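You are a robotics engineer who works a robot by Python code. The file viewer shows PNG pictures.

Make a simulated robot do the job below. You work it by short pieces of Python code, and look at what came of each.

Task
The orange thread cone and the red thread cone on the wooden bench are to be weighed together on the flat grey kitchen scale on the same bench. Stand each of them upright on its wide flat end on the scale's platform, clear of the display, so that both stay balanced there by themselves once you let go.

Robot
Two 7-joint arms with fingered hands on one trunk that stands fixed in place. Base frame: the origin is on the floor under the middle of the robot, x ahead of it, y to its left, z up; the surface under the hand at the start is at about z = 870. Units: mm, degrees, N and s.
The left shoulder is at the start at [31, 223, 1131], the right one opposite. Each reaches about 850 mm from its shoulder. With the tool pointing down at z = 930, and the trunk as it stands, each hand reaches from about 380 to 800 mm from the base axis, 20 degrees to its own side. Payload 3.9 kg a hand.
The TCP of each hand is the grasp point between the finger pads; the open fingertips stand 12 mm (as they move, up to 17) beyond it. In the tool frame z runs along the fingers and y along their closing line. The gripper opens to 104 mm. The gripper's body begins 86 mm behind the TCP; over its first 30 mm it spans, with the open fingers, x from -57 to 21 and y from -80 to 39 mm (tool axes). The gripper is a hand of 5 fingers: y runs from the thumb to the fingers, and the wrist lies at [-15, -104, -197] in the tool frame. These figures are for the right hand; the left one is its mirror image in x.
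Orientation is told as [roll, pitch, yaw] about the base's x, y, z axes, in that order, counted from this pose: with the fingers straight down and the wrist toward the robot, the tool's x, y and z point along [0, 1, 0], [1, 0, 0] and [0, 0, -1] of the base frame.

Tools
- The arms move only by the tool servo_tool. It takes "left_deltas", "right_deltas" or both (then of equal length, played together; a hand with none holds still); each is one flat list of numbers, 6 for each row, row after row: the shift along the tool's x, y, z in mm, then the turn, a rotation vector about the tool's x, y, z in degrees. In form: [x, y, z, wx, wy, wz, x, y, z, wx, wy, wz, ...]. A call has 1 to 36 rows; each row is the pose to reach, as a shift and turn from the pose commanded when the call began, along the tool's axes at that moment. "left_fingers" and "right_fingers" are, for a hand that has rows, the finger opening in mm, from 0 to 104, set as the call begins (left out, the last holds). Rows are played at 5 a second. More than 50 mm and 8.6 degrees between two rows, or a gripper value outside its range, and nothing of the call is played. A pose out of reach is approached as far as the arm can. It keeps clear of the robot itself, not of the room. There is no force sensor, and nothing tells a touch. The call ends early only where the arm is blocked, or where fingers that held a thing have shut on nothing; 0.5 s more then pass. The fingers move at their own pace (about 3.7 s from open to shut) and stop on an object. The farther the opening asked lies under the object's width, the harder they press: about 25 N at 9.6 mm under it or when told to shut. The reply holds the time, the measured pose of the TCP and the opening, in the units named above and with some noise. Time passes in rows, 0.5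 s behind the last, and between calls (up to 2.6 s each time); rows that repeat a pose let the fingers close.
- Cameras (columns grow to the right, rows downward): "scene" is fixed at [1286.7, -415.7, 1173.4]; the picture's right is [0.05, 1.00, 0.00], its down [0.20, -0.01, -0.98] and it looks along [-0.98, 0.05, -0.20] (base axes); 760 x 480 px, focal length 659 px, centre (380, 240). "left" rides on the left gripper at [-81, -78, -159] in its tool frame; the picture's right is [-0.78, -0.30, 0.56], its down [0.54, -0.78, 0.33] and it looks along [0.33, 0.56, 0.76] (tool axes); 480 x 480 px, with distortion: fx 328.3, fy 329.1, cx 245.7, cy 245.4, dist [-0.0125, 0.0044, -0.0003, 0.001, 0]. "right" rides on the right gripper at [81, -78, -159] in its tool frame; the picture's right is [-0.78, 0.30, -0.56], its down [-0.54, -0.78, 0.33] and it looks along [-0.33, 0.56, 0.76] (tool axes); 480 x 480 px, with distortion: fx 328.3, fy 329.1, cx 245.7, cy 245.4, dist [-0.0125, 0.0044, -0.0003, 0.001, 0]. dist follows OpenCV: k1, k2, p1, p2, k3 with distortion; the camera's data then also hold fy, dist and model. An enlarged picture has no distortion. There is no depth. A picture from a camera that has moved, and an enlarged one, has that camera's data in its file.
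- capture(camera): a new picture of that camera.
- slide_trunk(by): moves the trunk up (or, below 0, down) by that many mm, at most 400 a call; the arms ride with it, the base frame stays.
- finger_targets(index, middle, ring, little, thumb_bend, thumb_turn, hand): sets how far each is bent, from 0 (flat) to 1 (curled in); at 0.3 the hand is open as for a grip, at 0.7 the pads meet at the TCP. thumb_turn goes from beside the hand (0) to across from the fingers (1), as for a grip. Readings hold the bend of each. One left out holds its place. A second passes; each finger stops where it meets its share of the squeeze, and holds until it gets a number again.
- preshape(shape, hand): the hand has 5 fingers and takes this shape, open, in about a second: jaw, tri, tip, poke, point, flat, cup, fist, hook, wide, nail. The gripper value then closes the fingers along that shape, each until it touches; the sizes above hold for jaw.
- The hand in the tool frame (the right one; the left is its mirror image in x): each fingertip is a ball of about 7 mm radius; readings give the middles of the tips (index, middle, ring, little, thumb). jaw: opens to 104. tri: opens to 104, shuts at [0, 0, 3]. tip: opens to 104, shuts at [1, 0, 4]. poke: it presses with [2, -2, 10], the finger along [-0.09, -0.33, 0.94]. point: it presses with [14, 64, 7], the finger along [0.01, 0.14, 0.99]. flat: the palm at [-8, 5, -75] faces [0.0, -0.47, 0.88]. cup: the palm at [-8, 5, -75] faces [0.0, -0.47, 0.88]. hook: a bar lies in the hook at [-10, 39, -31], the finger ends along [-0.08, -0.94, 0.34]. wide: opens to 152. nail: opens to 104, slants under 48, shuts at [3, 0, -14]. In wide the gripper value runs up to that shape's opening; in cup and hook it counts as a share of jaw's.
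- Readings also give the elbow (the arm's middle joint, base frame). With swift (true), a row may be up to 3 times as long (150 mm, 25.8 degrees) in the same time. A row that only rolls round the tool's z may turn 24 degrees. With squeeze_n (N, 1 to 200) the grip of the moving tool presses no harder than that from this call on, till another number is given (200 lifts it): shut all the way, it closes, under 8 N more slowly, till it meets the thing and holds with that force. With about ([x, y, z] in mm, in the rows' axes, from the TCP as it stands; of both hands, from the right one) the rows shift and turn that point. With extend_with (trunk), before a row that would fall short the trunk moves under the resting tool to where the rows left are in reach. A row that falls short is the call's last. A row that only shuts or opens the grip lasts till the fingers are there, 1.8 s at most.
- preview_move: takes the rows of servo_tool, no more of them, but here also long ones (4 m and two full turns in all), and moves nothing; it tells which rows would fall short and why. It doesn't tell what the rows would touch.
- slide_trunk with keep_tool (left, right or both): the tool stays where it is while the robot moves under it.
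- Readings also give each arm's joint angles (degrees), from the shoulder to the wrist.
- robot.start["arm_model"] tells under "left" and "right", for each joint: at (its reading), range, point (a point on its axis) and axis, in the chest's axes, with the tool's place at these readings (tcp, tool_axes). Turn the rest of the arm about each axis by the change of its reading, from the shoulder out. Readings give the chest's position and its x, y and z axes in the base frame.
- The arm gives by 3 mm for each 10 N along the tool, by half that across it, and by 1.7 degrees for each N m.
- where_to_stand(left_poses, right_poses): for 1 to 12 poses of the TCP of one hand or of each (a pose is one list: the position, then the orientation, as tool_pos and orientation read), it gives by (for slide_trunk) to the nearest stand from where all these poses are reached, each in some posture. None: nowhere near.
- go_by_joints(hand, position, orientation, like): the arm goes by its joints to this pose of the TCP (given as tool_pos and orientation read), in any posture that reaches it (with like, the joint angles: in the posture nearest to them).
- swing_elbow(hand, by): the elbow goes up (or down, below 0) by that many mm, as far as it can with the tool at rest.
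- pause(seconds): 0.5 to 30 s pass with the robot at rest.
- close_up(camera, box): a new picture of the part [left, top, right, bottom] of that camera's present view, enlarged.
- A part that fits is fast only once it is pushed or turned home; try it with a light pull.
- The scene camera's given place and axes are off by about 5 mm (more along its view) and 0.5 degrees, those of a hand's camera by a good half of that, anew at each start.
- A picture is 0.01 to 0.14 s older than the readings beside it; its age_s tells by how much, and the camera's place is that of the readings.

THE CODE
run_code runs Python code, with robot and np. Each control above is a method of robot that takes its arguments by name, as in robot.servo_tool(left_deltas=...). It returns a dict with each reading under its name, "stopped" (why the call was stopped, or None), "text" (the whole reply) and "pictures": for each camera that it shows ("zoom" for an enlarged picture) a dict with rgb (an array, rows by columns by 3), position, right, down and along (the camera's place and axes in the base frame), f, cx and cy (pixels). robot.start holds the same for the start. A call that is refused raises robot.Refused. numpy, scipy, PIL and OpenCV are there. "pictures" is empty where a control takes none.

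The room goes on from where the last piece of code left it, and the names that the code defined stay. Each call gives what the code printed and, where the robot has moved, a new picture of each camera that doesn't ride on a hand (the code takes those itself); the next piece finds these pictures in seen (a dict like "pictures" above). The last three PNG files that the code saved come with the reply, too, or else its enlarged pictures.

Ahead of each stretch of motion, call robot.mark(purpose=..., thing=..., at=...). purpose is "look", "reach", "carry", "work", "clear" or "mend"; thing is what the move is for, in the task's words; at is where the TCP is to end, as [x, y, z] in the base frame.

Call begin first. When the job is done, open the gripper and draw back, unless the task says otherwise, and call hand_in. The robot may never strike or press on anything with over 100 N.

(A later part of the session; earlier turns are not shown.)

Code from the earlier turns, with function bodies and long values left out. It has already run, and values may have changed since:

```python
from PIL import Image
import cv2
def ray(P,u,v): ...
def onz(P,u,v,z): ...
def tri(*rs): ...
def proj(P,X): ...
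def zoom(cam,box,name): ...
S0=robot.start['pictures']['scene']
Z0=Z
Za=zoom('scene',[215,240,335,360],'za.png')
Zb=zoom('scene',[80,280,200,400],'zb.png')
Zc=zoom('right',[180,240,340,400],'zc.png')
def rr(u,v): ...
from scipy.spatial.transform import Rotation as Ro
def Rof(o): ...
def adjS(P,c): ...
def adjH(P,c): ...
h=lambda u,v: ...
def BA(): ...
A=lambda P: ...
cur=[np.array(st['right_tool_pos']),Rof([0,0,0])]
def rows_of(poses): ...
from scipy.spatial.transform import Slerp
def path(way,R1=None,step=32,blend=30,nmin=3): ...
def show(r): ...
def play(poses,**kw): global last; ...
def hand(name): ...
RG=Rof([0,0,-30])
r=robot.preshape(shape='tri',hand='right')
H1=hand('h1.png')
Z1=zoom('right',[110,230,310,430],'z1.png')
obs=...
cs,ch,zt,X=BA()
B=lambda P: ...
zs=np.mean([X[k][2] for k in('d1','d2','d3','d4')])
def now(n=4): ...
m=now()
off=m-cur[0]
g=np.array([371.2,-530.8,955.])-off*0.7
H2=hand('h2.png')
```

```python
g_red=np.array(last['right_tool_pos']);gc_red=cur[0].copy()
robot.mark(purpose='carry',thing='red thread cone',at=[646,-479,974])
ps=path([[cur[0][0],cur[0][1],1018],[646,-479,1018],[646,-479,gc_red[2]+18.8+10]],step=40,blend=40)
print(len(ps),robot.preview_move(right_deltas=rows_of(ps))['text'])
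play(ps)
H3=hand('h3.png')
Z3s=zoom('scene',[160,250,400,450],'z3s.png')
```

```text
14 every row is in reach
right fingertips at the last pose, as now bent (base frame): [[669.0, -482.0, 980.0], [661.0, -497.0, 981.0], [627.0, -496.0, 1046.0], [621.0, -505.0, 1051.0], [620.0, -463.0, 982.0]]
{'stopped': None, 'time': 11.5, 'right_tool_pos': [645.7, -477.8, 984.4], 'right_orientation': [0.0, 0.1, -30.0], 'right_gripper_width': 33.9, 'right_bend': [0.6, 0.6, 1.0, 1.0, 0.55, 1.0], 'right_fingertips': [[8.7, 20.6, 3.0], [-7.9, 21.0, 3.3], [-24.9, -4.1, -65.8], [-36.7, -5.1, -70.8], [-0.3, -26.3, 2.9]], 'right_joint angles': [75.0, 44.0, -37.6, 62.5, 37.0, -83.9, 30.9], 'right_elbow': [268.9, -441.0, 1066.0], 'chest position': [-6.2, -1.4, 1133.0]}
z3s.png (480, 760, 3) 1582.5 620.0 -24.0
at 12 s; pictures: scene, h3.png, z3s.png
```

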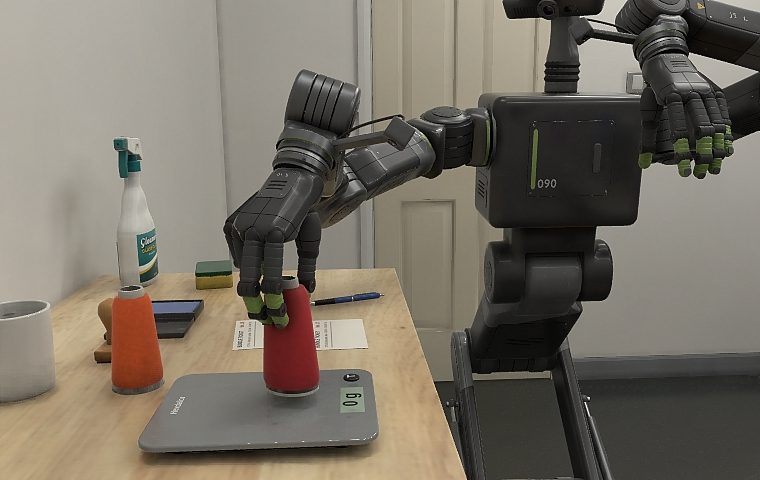

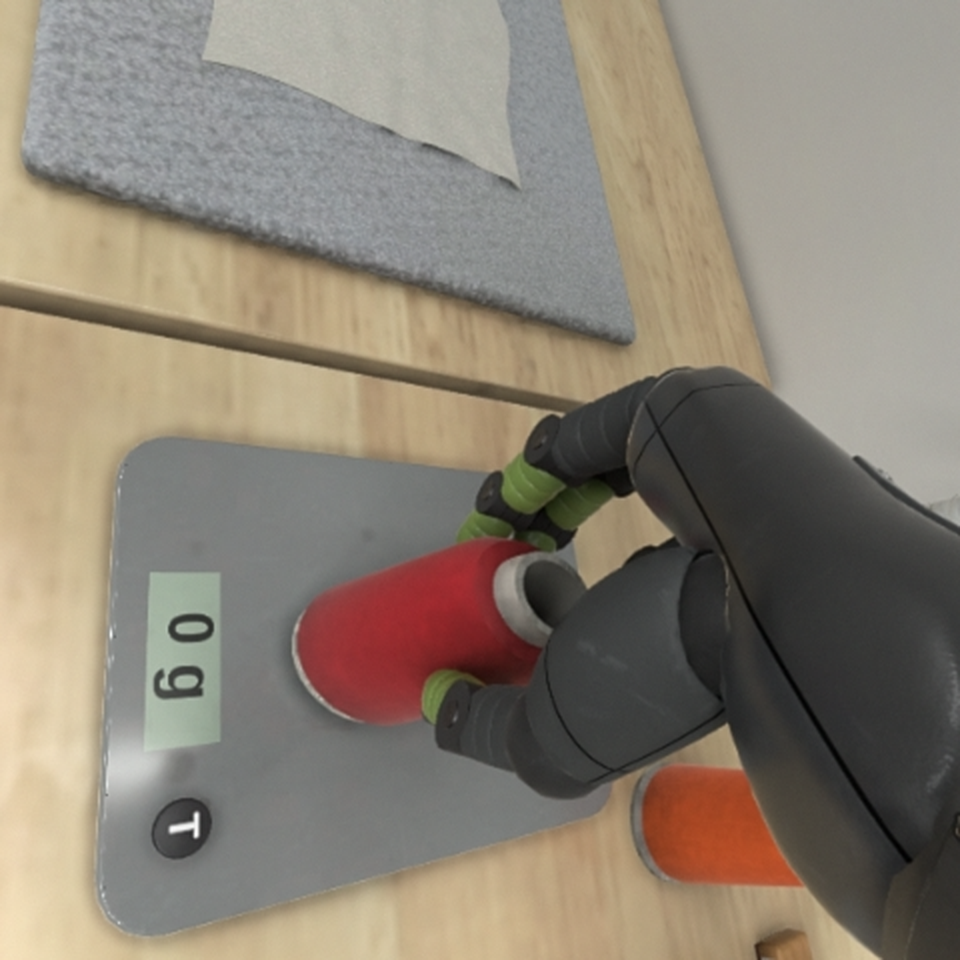

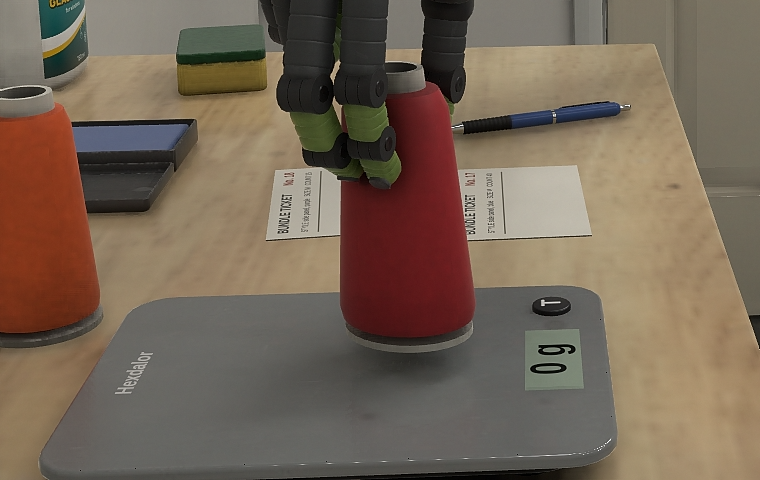

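```python
obs+=[('btn','h',H3,h(182,828)),('d1','h',H3,h(220,742)),('d2','h',H3,h(144,752)),('d3','h',H3,h(149,572)),('d4','h',H3,h(220,573)),('ortop','h',H2,h(707,197)),('t1','h',H2,h(197,432)),('t4','h',H2,h(208,795))]
cs,ch,zt,X=BA();print(X)
Z3=robot.close_up(camera='right',box=[130,230,310,410])['pictures']['zoom']
Z3t=robot.close_up(camera='scene',box=[230,265,350,405])['pictures']['zoom']
def circ(c,a,r):
    a=a/np.linalg.norm(a);u=np.cross(a,[1,0,0]);u/=np.linalg.norm(u);v=np.cross(a,u);t=np.linspace(0,2*np.pi,200)[:,None]
    return c+r*(np.cos(t)*u+np.sin(t)*v)
def draw(P,Q,b,a,name,k=2):
    im=cv2.resize(P['rgb'],None,fx=k,fy=k,interpolation=cv2.INTER_CUBIC);a=np.array(a,float);a/=np.linalg.norm(a)
    for hh,r in((0,27),(3,27),(115,13.3)):
        for u,v in proj(Q,circ(np.array(b)+a*hh,a,r))[::3]: cv2.circle(im,(int(u*k+.5),int(v*k+.5)),1,(0,255,255),-1)
    Image.fromarray(im).save(name)
b=np.array([643.5,-476.3,898])
draw(Z3,B(Z3),b,[0,0,1],'o1.png');draw(Z3t,A(Z3t),b,[0,0,1],'o2.png');draw(Za,A(Za),[X['redtop'][0],X['redtop'][1],zt],[0,0,1],'o3.png')
```

```text
cost 8.08161270248803 cs [-4.5 -4.6  3.3] [-0.58, 0.36, -0.37] ch [-1.7  0.7  0.1] [0.08, 0.23, 0.02] zt 869.80749159383
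{'btn': array([ 596.1, -415.3,  889.9]), 'd1': array([ 621.1, -427.1,  888.6]), 'd2': array([ 620.8, -403.5,  888. ]), 'd3': array([ 680.8, -403.5,  888.7]), 'd4': array([ 680.8, -427.3,  888.6]), 'ortop': array([ 550.4, -660.7,  984.5]), 'pen': array([ 255.9, -486.6,  873.3]), 'redtop': array([ 370.6, -530.6,  984.6]), 't1': array([ 456.1, -466.8,  869.9]), 't2': array([ 452.7, -391. ,  869.8]), 't3': array([ 327. , -395.5,  869.8]), 't4': array([ 329.2, -471.2,  869.8]), 't5': array([ 439.4, -495.8,  869.8]), 't6': array([ 448. , -571. ,  869.8]), 't7': array([ 314.1, -510.7,  869.8])}
at 12 s; pictures: o1.png, o2.png, o3.png
```

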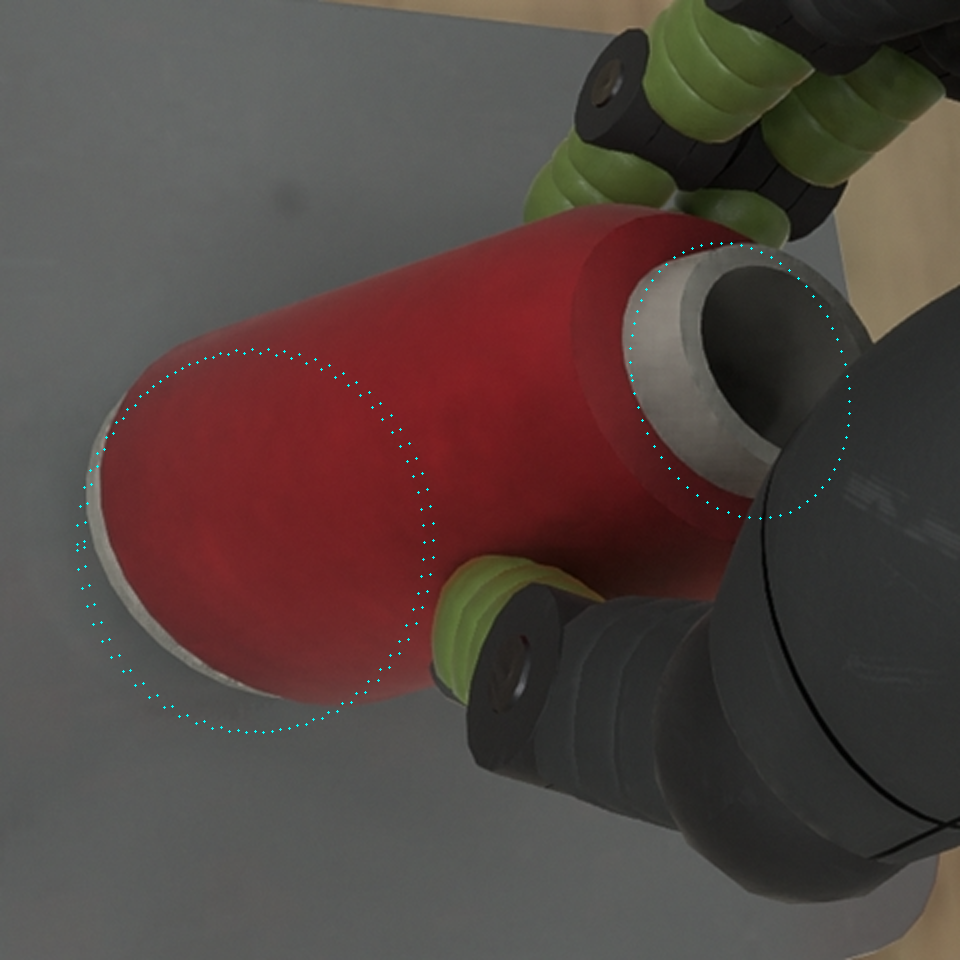

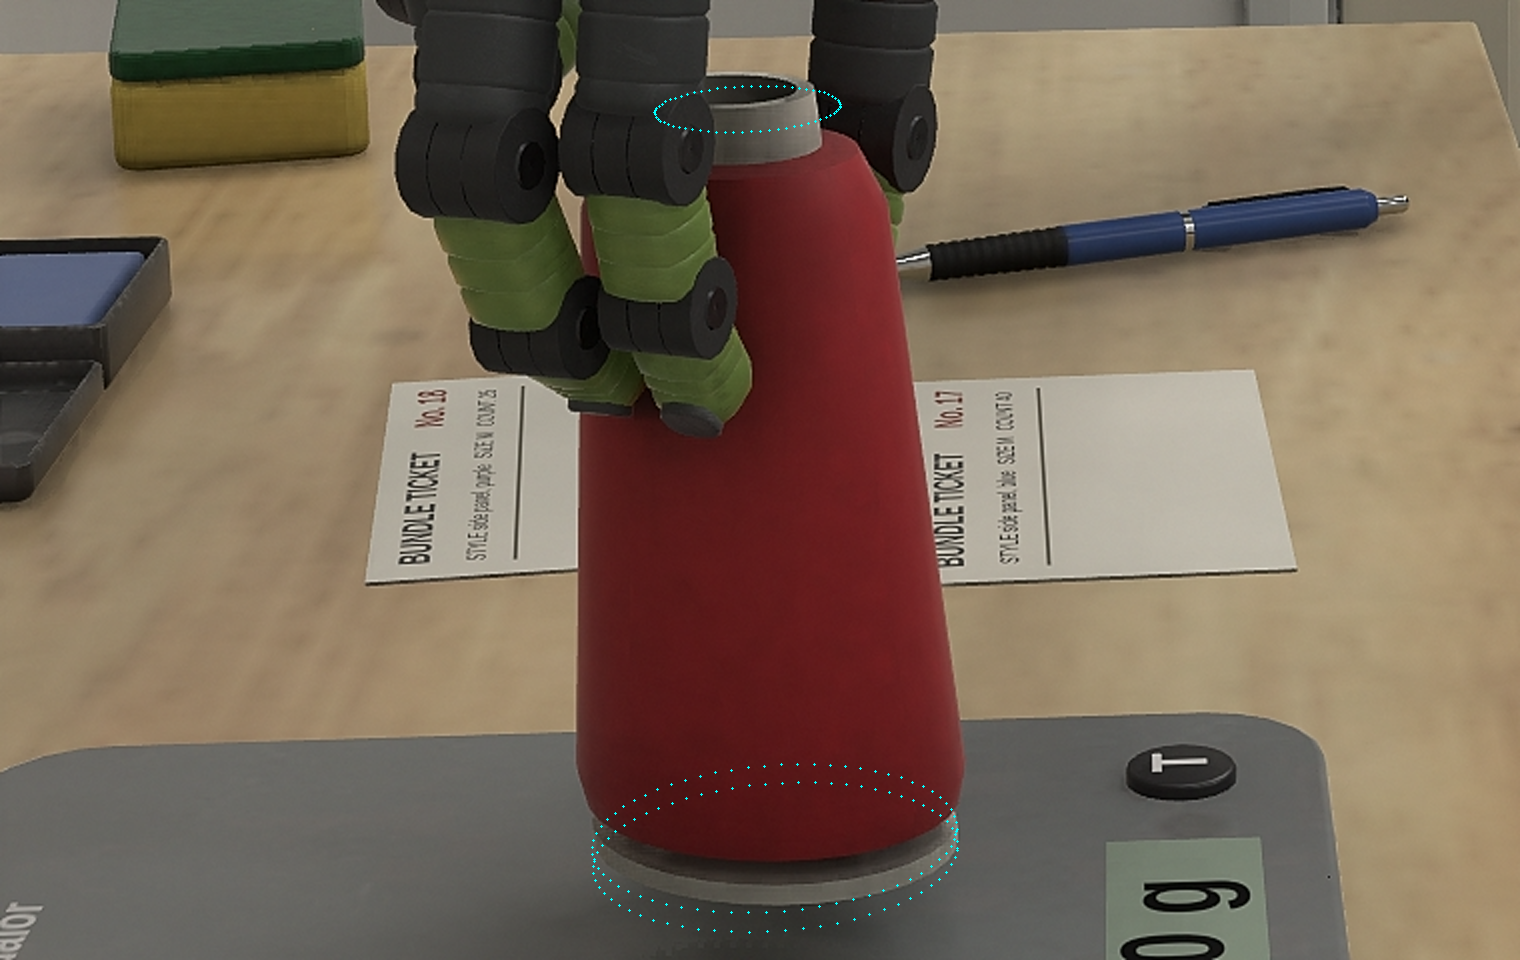

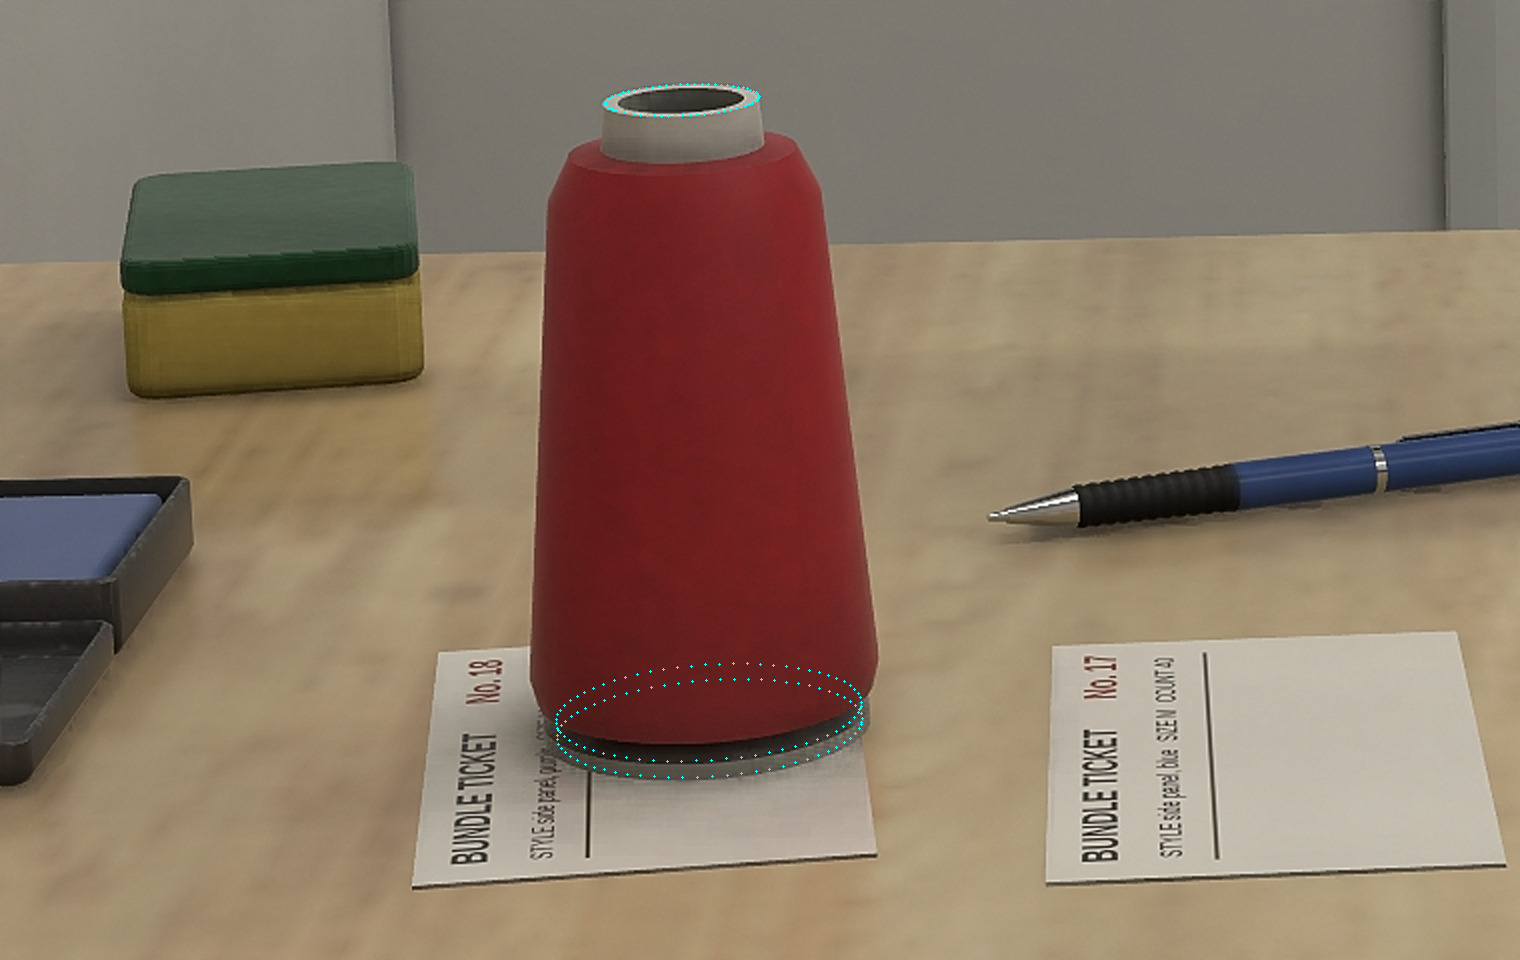

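```python
play(path([cur[0]+[0,0,-12.5]],nmin=4),squeeze_n=7)
H4=hand('h4.png')
Z4s=zoom('scene',[160,250,400,450],'z4s.png')
```

```text
{'stopped': None, 'time': 12.8, 'right_tool_pos': [645.4, -477.3, 972.3], 'right_orientation': [0.0, 0.1, -30.0], 'right_gripper_width': 33.3, 'right_bend': [0.59, 0.6, 1.0, 1.0, 0.55, 1.0], 'right_fingertips': [[9.4, 21.2, 3.4], [-9.1, 20.9, 2.8], [-24.9, -4.1, -65.8], [-36.7, -5.1, -70.8], [1.5, -28.2, 3.4]], 'right_joint angles': [73.3, 44.1, -37.5, 63.0, 36.9, -82.8, 31.5], 'right_elbow': [265.0, -444.0, 1056.8], 'chest position': [-6.1, -1.4, 1133.0]}
z4s.png (480, 760, 3) 1582.5 620.0 -24.0
at 13 s; pictures: scene, h4.png, z4s.png
```

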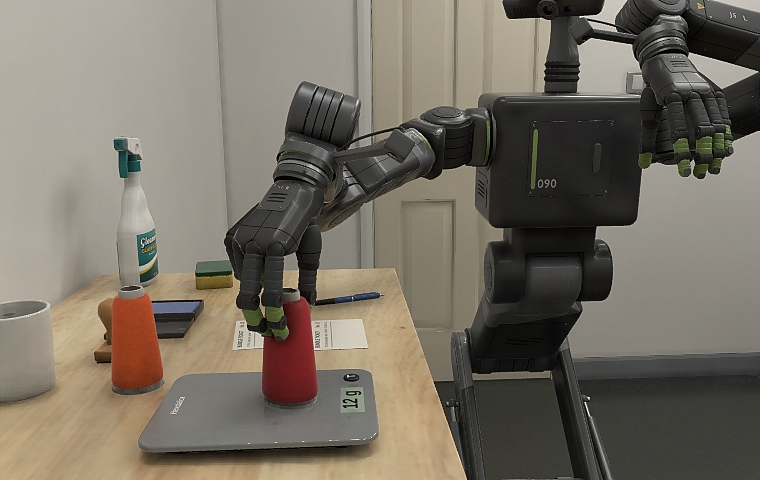

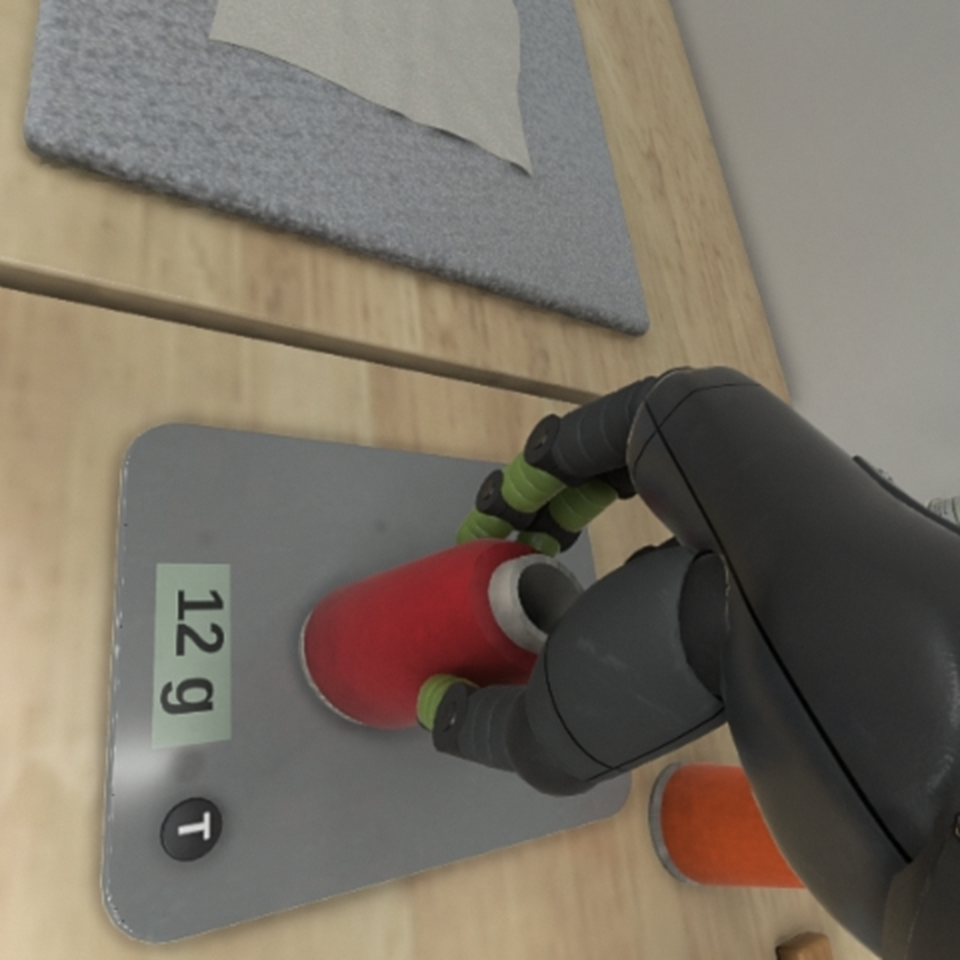

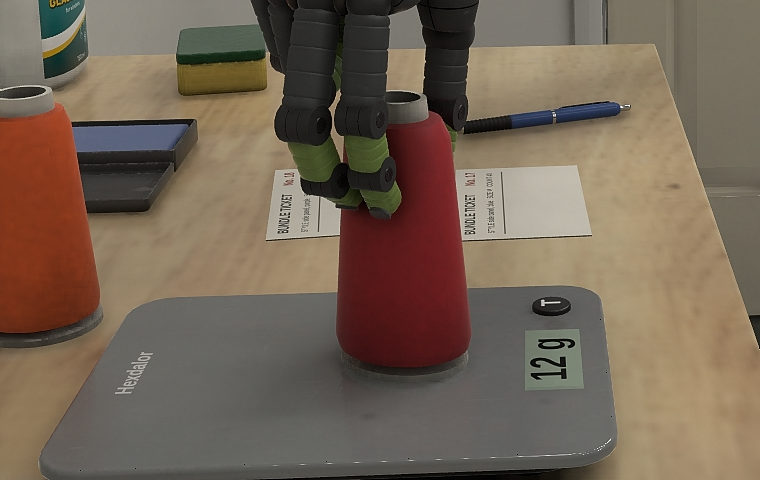

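```python
p_red=cur[0].copy()
robot.mark(purpose='clear',thing='red thread cone',at=[float(v) for v in cur[0]])
play([(cur[0],cur[1])],right_fingers=80)
Z5a=zoom('scene',[160,250,400,450],'z5a.png')
if last['right_gripper_width']>70:
    robot.mark(purpose='reach',thing='orange thread cone',at=[551,-661,955])
    ps=path([[cur[0][0],cur[0][1],1052],[551,-661.5,1052],[551,-661.5,1012]],step=42,blend=32)
    print(len(ps),robot.preview_move(right_deltas=rows_of(ps))['text'])
    play(ps)
    H5=hand('h5.png')
    Z5=zoom('right',[110,230,310,430],'z5.png')
    Z5s=zoom('scene',[40,220,400,460],'z5s.png')
```

```text
{'stopped': None, 'time': 14.5, 'right_tool_pos': [645.2, -477.3, 972.6], 'right_orientation': [0.0, 0.2, -30.0], 'right_gripper_width': 82.7, 'right_bend': [0.39, 0.39, 0.96, 0.97, 0.38, 0.98], 'right_fingertips': [[9.1, 47.2, 3.5], [-8.9, 46.9, 4.1], [-24.6, -8.4, -56.6], [-35.7, -8.0, -62.0], [0.3, -47.8, 4.1]], 'right_joint angles': [73.4, 44.1, -37.5, 63.0, 36.9, -82.8, 31.5], 'right_elbow': [264.0, -442.0, 1058.4], 'chest position': [-6.3, -1.3, 1133.0]}
z5a.png (480, 760, 3) 1582.5 620.0 -24.0
11 every row is in reach
right fingertips at the last pose, as now bent (base frame): [[596.0, -676.0, 1010.0], [587.0, -691.0, 1010.0], [531.0, -678.0, 1071.0], [526.0, -687.0, 1076.0], [509.0, -636.0, 1010.0]]
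{'stopped': None, 'time': 17.1, 'right_tool_pos': [550.0, -660.8, 1014.4], 'right_orientation': [0.0, 0.2, -30.0], 'right_gripper_width': 82.7, 'right_bend': [0.39, 0.39, 0.95, 0.96, 0.38, 0.98], 'right_fingertips': [[9.1, 47.2, 3.5], [-8.9, 46.9, 4.1], [-23.3, -7.1, -55.9], [-37.0, -8.2, -61.7], [0.3, -47.8, 4.1]], 'right_joint angles': [75.3, 60.1, -30.0, 52.5, 47.7, -79.5, 7.6], 'right_elbow': [202.0, -503.0, 1092.3], 'chest position': [-6.9, -2.8, 1132.7]}
z5.png (480, 480, 3) 783.4 326.1 37.2
z5s.png (480, 760, 3) 1318.8 700.0 40.0
at 17 s; pictures: scene, h5.png, z5.png, z5s.png
```

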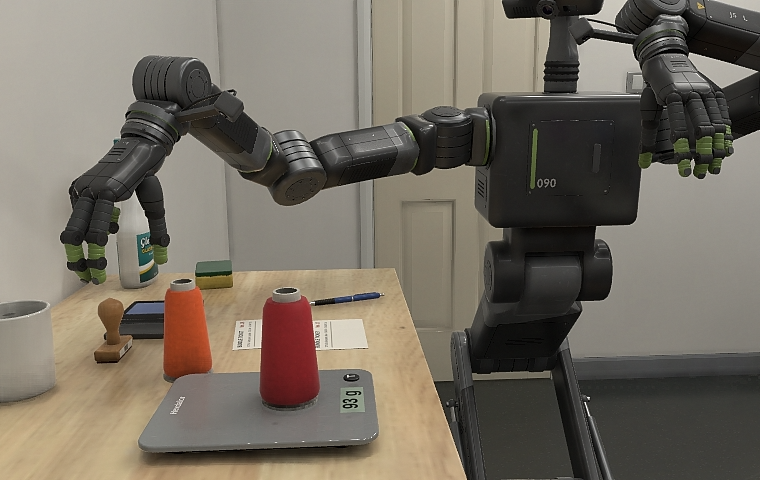

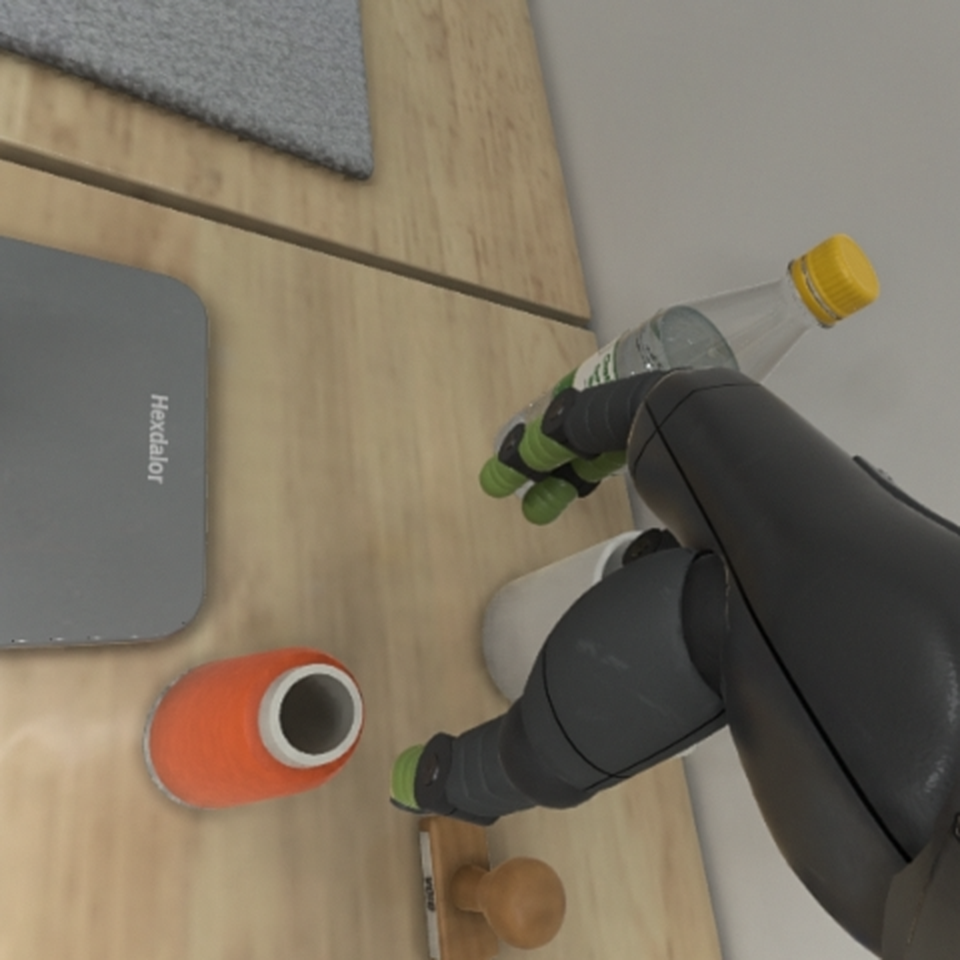

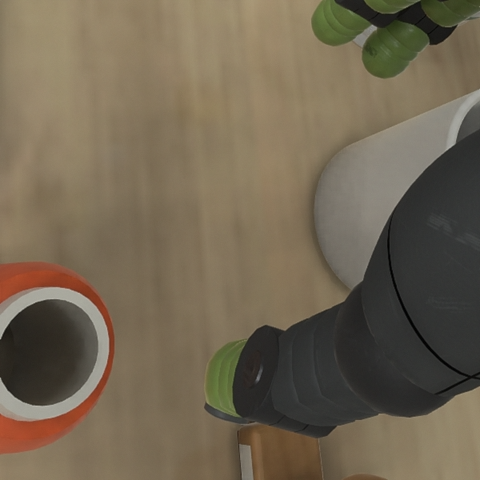

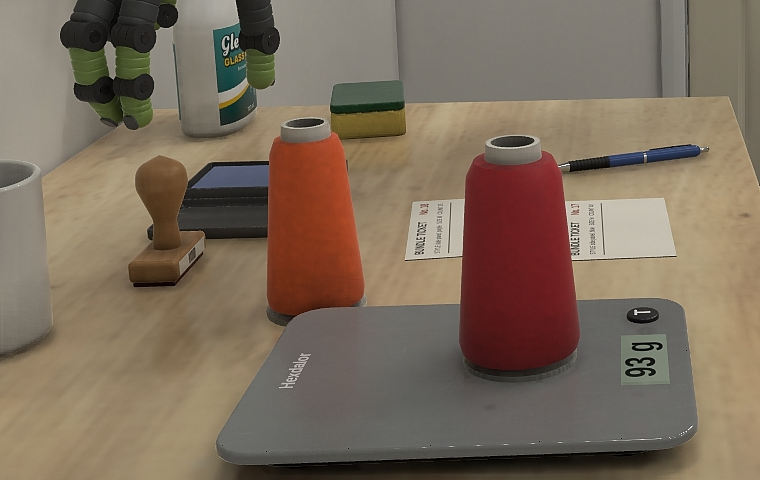

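```python
Image.fromarray(Z5a['rgb']).save('z5a.png')
Z6=zoom('right',[50,270,230,450],'z6.png')
Z6s=zoom('scene',[130,270,250,390],'z6s.png')
print(tri(ray(B(H5),*h(316,715)),ray(A(Z5s),305,123)),onz(B(H5),*h(316,715),984.5))
print('stamp knob',tri(ray(B(H5),*h(523,902)),ray(A(Z5s),161,178)))
```

```text
z6.png (480, 480, 3) 866.0 521.3 -63.9
z6s.png (480, 760, 3) 2637.6 1140.0 -120.0
(array([ 527.6, -613.1,  987. ]), [5.0, 5.0]) [ 528.4 -619.3  984.5]
stamp knob (array([ 450.8, -719.5,  931.4]), [1.3, 1.3])
at 17 s; pictures: z5a.png, z6.png, z6s.png
```

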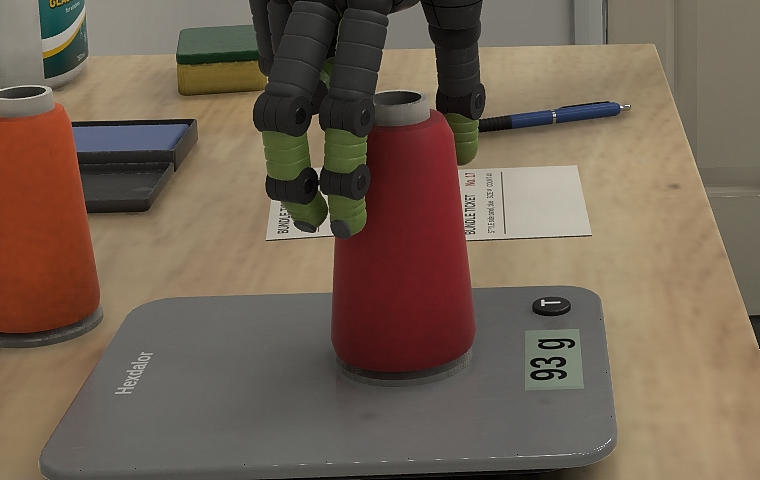

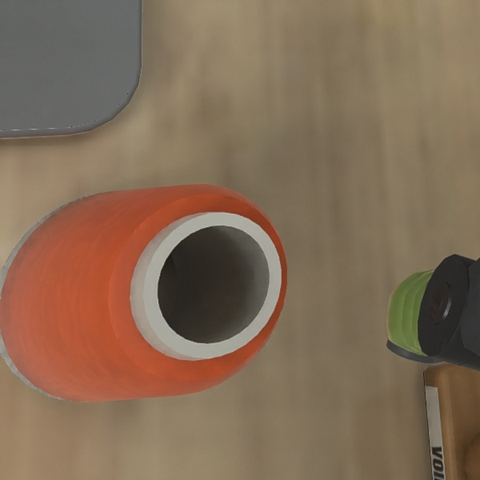

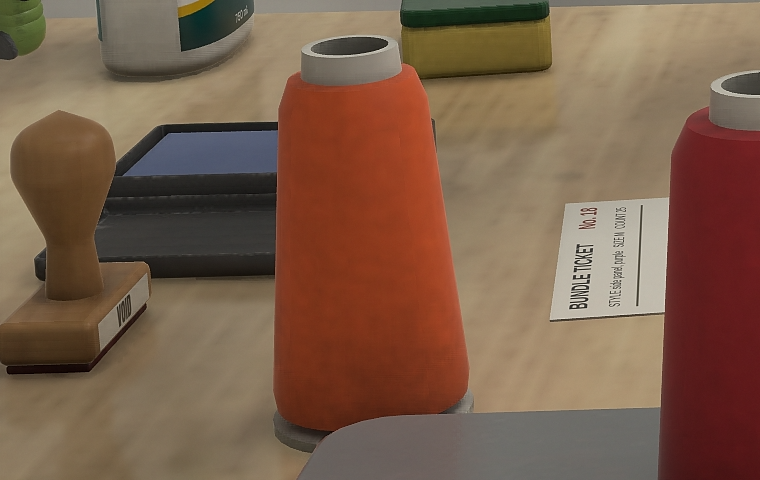

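```python
print(tri(ray(B(Z6),213,285),ray(A(Z6s),351,46)),onz(B(Z6),213,285,984.5))
H6=hand('h6.png')
Z7s=zoom('scene',[130,270,250,390],'z7s.png')
print(np.abs(Z7s['rgb'].astype(float)-Z6s['rgb']).mean(), H5['position'],Z6['position'],H6['position'],H5['age_s'])
top=tri(ray(B(Z6),213,285),ray(A(Z6s),351,46))[0]
draw(H6,B(H6),[top[0],top[1],zt],[0,0,1],'o1.png')
print('scale edge',[onz(B(H6),*h(u,v),888.5) for u,v in[(0,645),(140,640),(207,560),(207,330),(150,271)]])
```

```text
(array([ 520.5, -607. ,  983.1]), [2.9, 2.9]) [ 520.1 -603.6  984.5]
z7s.png (480, 760, 3) 2637.6 1140.0 -120.0
0.8615232090643274 [ 523.9 -551.9 1173.2] [ 523.9 -552.  1173.3] [ 523.9 -552.  1173.3] 0.049
scale edge [array([ 566.4, -543.7,  888.5]), array([ 565.9, -587.1,  888.5]), array([ 597.6, -611.2,  888.5]), array([ 708.3, -610.8,  888.5]), array([ 733.6, -585.8,  888.5])]
at 17 s; pictures: h6.png, z7s.png, o1.png
```

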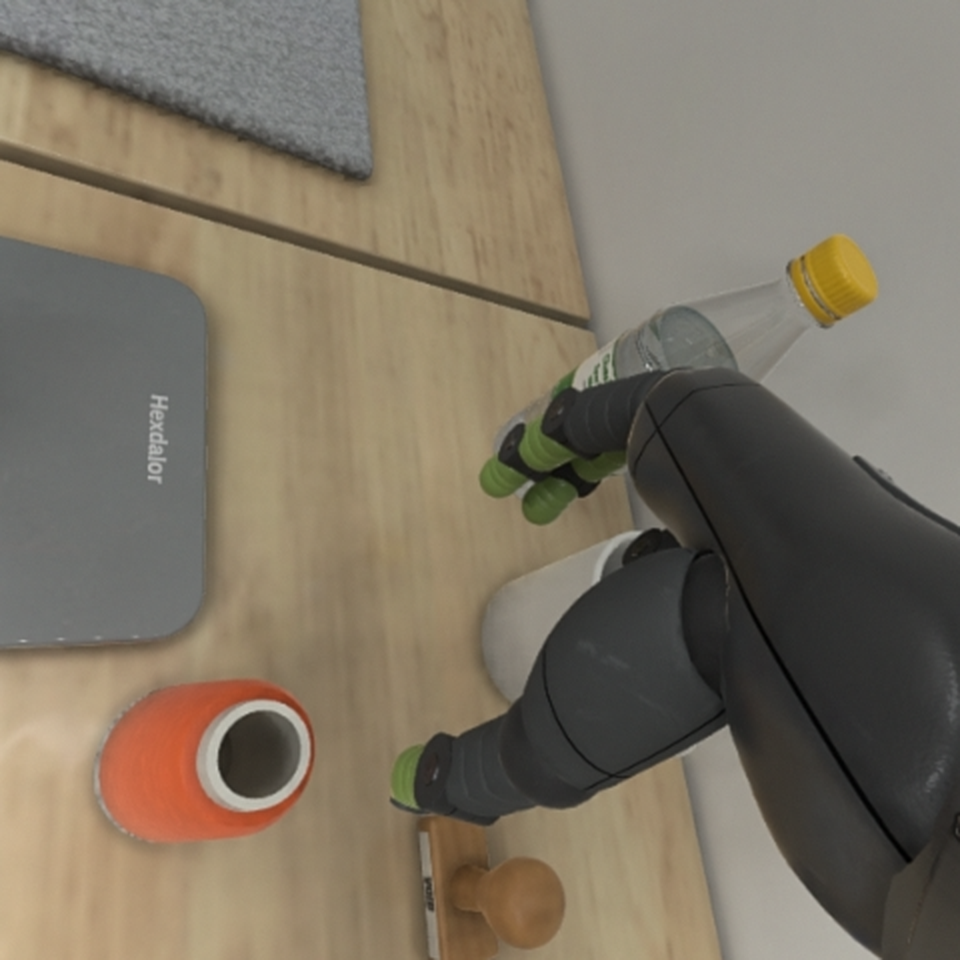

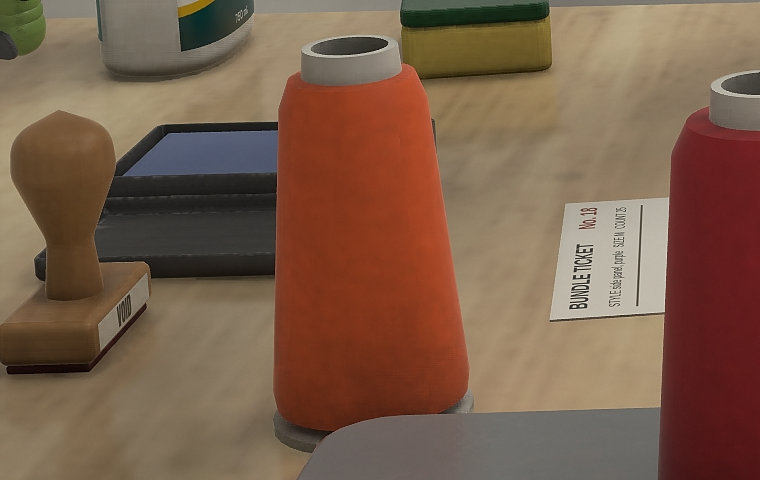

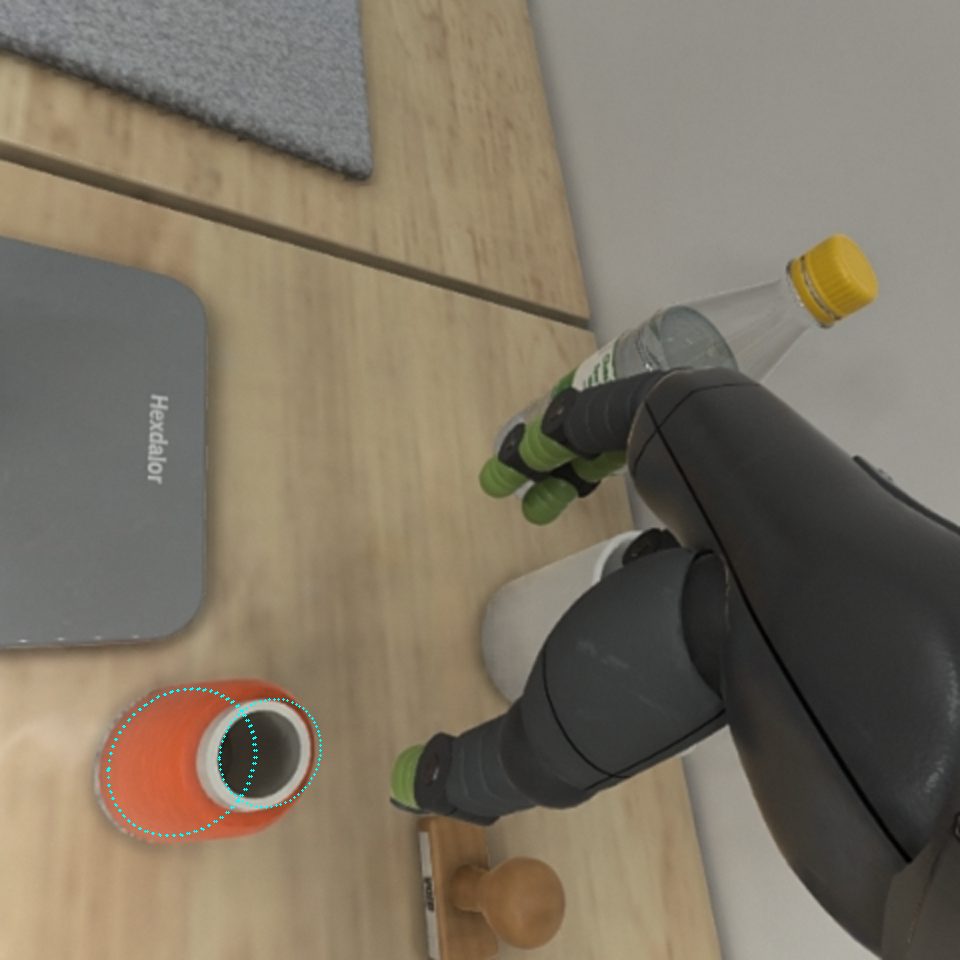

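```python
robot.mark(purpose='reach',thing='orange thread cone',at=[521,-605,955])
play(path([[521,-605.5,1008]],step=28,nmin=4))
H7=hand('h7.png')
Z7=zoom('right',[110,230,310,430],'z7.png')
Z8s=zoom('scene',[130,270,250,390],'z8s.png')
```

```text
{'stopped': None, 'time': 18.6, 'right_tool_pos': [520.6, -604.4, 1011.0], 'right_orientation': [-0.1, 0.1, -30.0], 'right_gripper_width': 82.7, 'right_bend': [0.39, 0.39, 0.95, 0.96, 0.38, 0.98], 'right_fingertips': [[9.1, 47.2, 3.5], [-8.9, 46.9, 4.1], [-23.3, -7.1, -55.9], [-37.0, -8.2, -61.7], [0.3, -47.8, 4.1]], 'right_joint angles': [62.7, 68.5, -28.6, 75.5, 53.8, -83.0, 23.2], 'right_elbow': [147.8, -527.0, 1080.7], 'chest position': [-6.8, -1.4, 1133.6]}
z7.png (480, 480, 3) 783.4 326.1 37.2
z8s.png (480, 760, 3) 2637.6 1140.0 -120.0
at 19 s; pictures: scene, h7.png, z7.png, z8s.png
```

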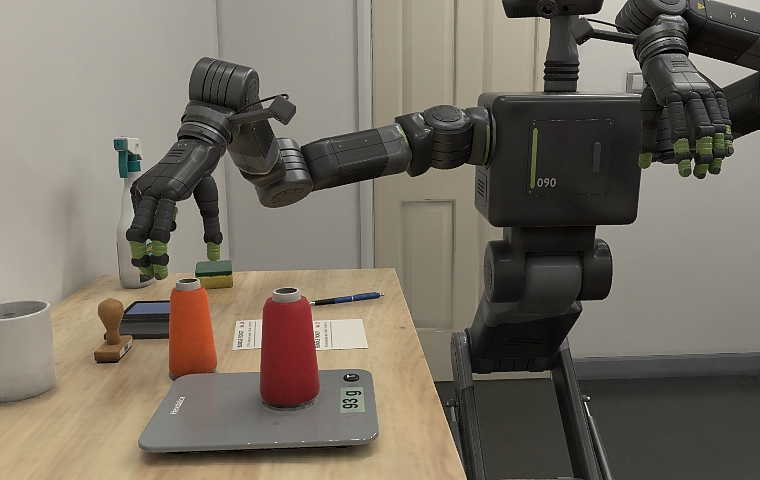

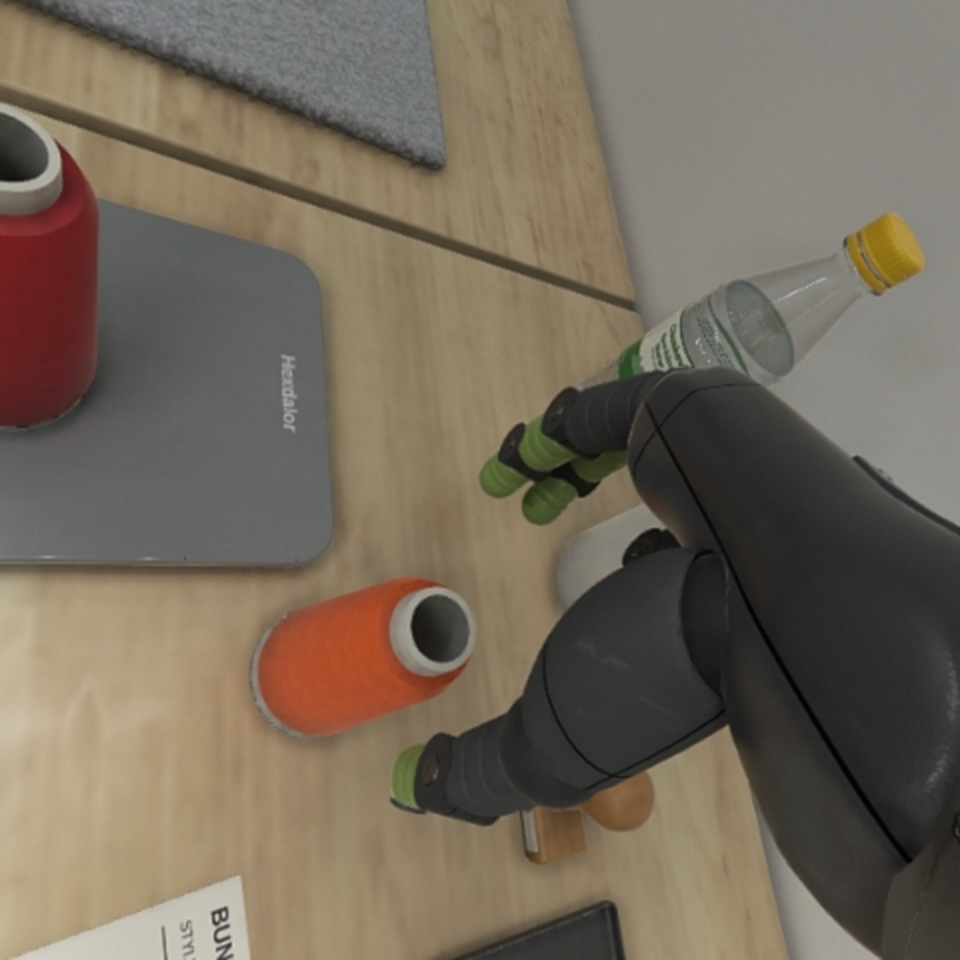

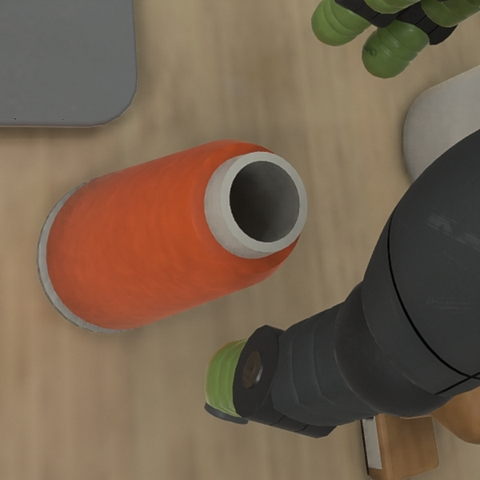

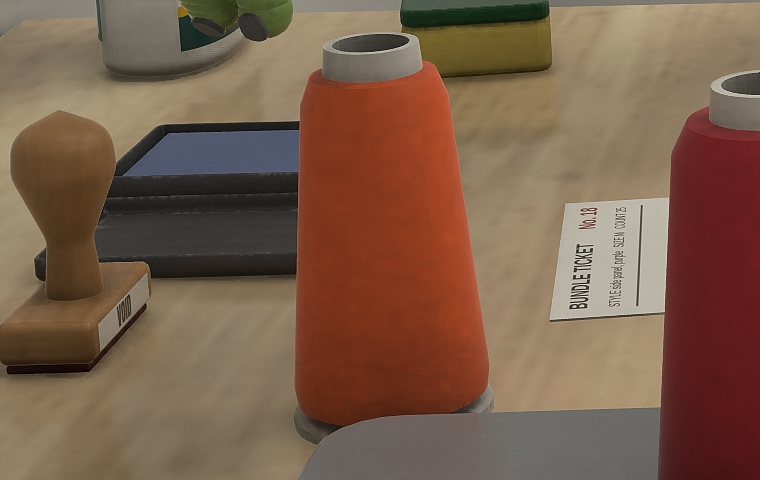

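```python
top,e=tri(ray(B(Z7),265,202),ray(A(Z8s),371,43));print(top,e,onz(B(Z7),265,202,984.5))
if max(e)<2 and np.linalg.norm(top[:2]-[520,-604])<6:
    g=np.array([top[0]+0.5,top[1]-1.0,953.])
    play(path([[g[0],g[1],990],g],step=22),right_fingers=74)
    Hq=hand('hq.png')
    play([(cur[0],cur[1])]*2,right_fingers=0,squeeze_n=8)
    H8=hand('h8.png')
    Z9s=zoom('scene',[90,220,330,420],'z9s.png')
```

```text
[ 519.9 -604.   984.2] [0.2, 0.2] [ 519.9 -603.7  984.5]
{'stopped': None, 'time': 19.8, 'right_tool_pos': [519.5, -604.3, 957.0], 'right_orientation': [0.0, 0.1, -30.0], 'right_gripper_width': 74.5, 'right_bend': [0.42, 0.42, 0.95, 0.96, 0.41, 0.99], 'right_fingertips': [[9.2, 44.0, 3.8], [-9.0, 44.4, 4.1], [-25.4, -7.1, -56.2], [-36.2, -7.7, -62.5], [-0.2, -43.7, 2.6]], 'right_joint angles': [53.1, 70.2, -28.1, 77.3, 55.1, -75.1, 26.4], 'right_elbow': [134.2, -527.2, 1067.1], 'chest position': [-7.0, -1.4, 1133.6]}
{'stopped': None, 'time': 22.3, 'right_tool_pos': [519.6, -604.3, 957.0], 'right_orientation': [0.0, 0.2, -30.0], 'right_gripper_width': 35.4, 'right_bend': [0.58, 0.59, 0.99, 1.0, 0.55, 1.0], 'right_fingertips': [[7.9, 22.6, 4.8], [-9.5, 22.4, 2.9], [-23.7, -6.9, -60.4], [-36.4, -8.5, -67.0], [-0.3, -27.9, 2.4]], 'right_joint angles': [53.1, 70.2, -28.1, 77.4, 55.1, -75.1, 26.5], 'right_elbow': [134.2, -527.2, 1067.1], 'chest position': [-6.9, -1.5, 1133.6]}
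z9s.png (480, 760, 3) 1582.5 788.0 48.0
at 22 s; pictures: scene, hq.png, h8.png, z9s.png
```

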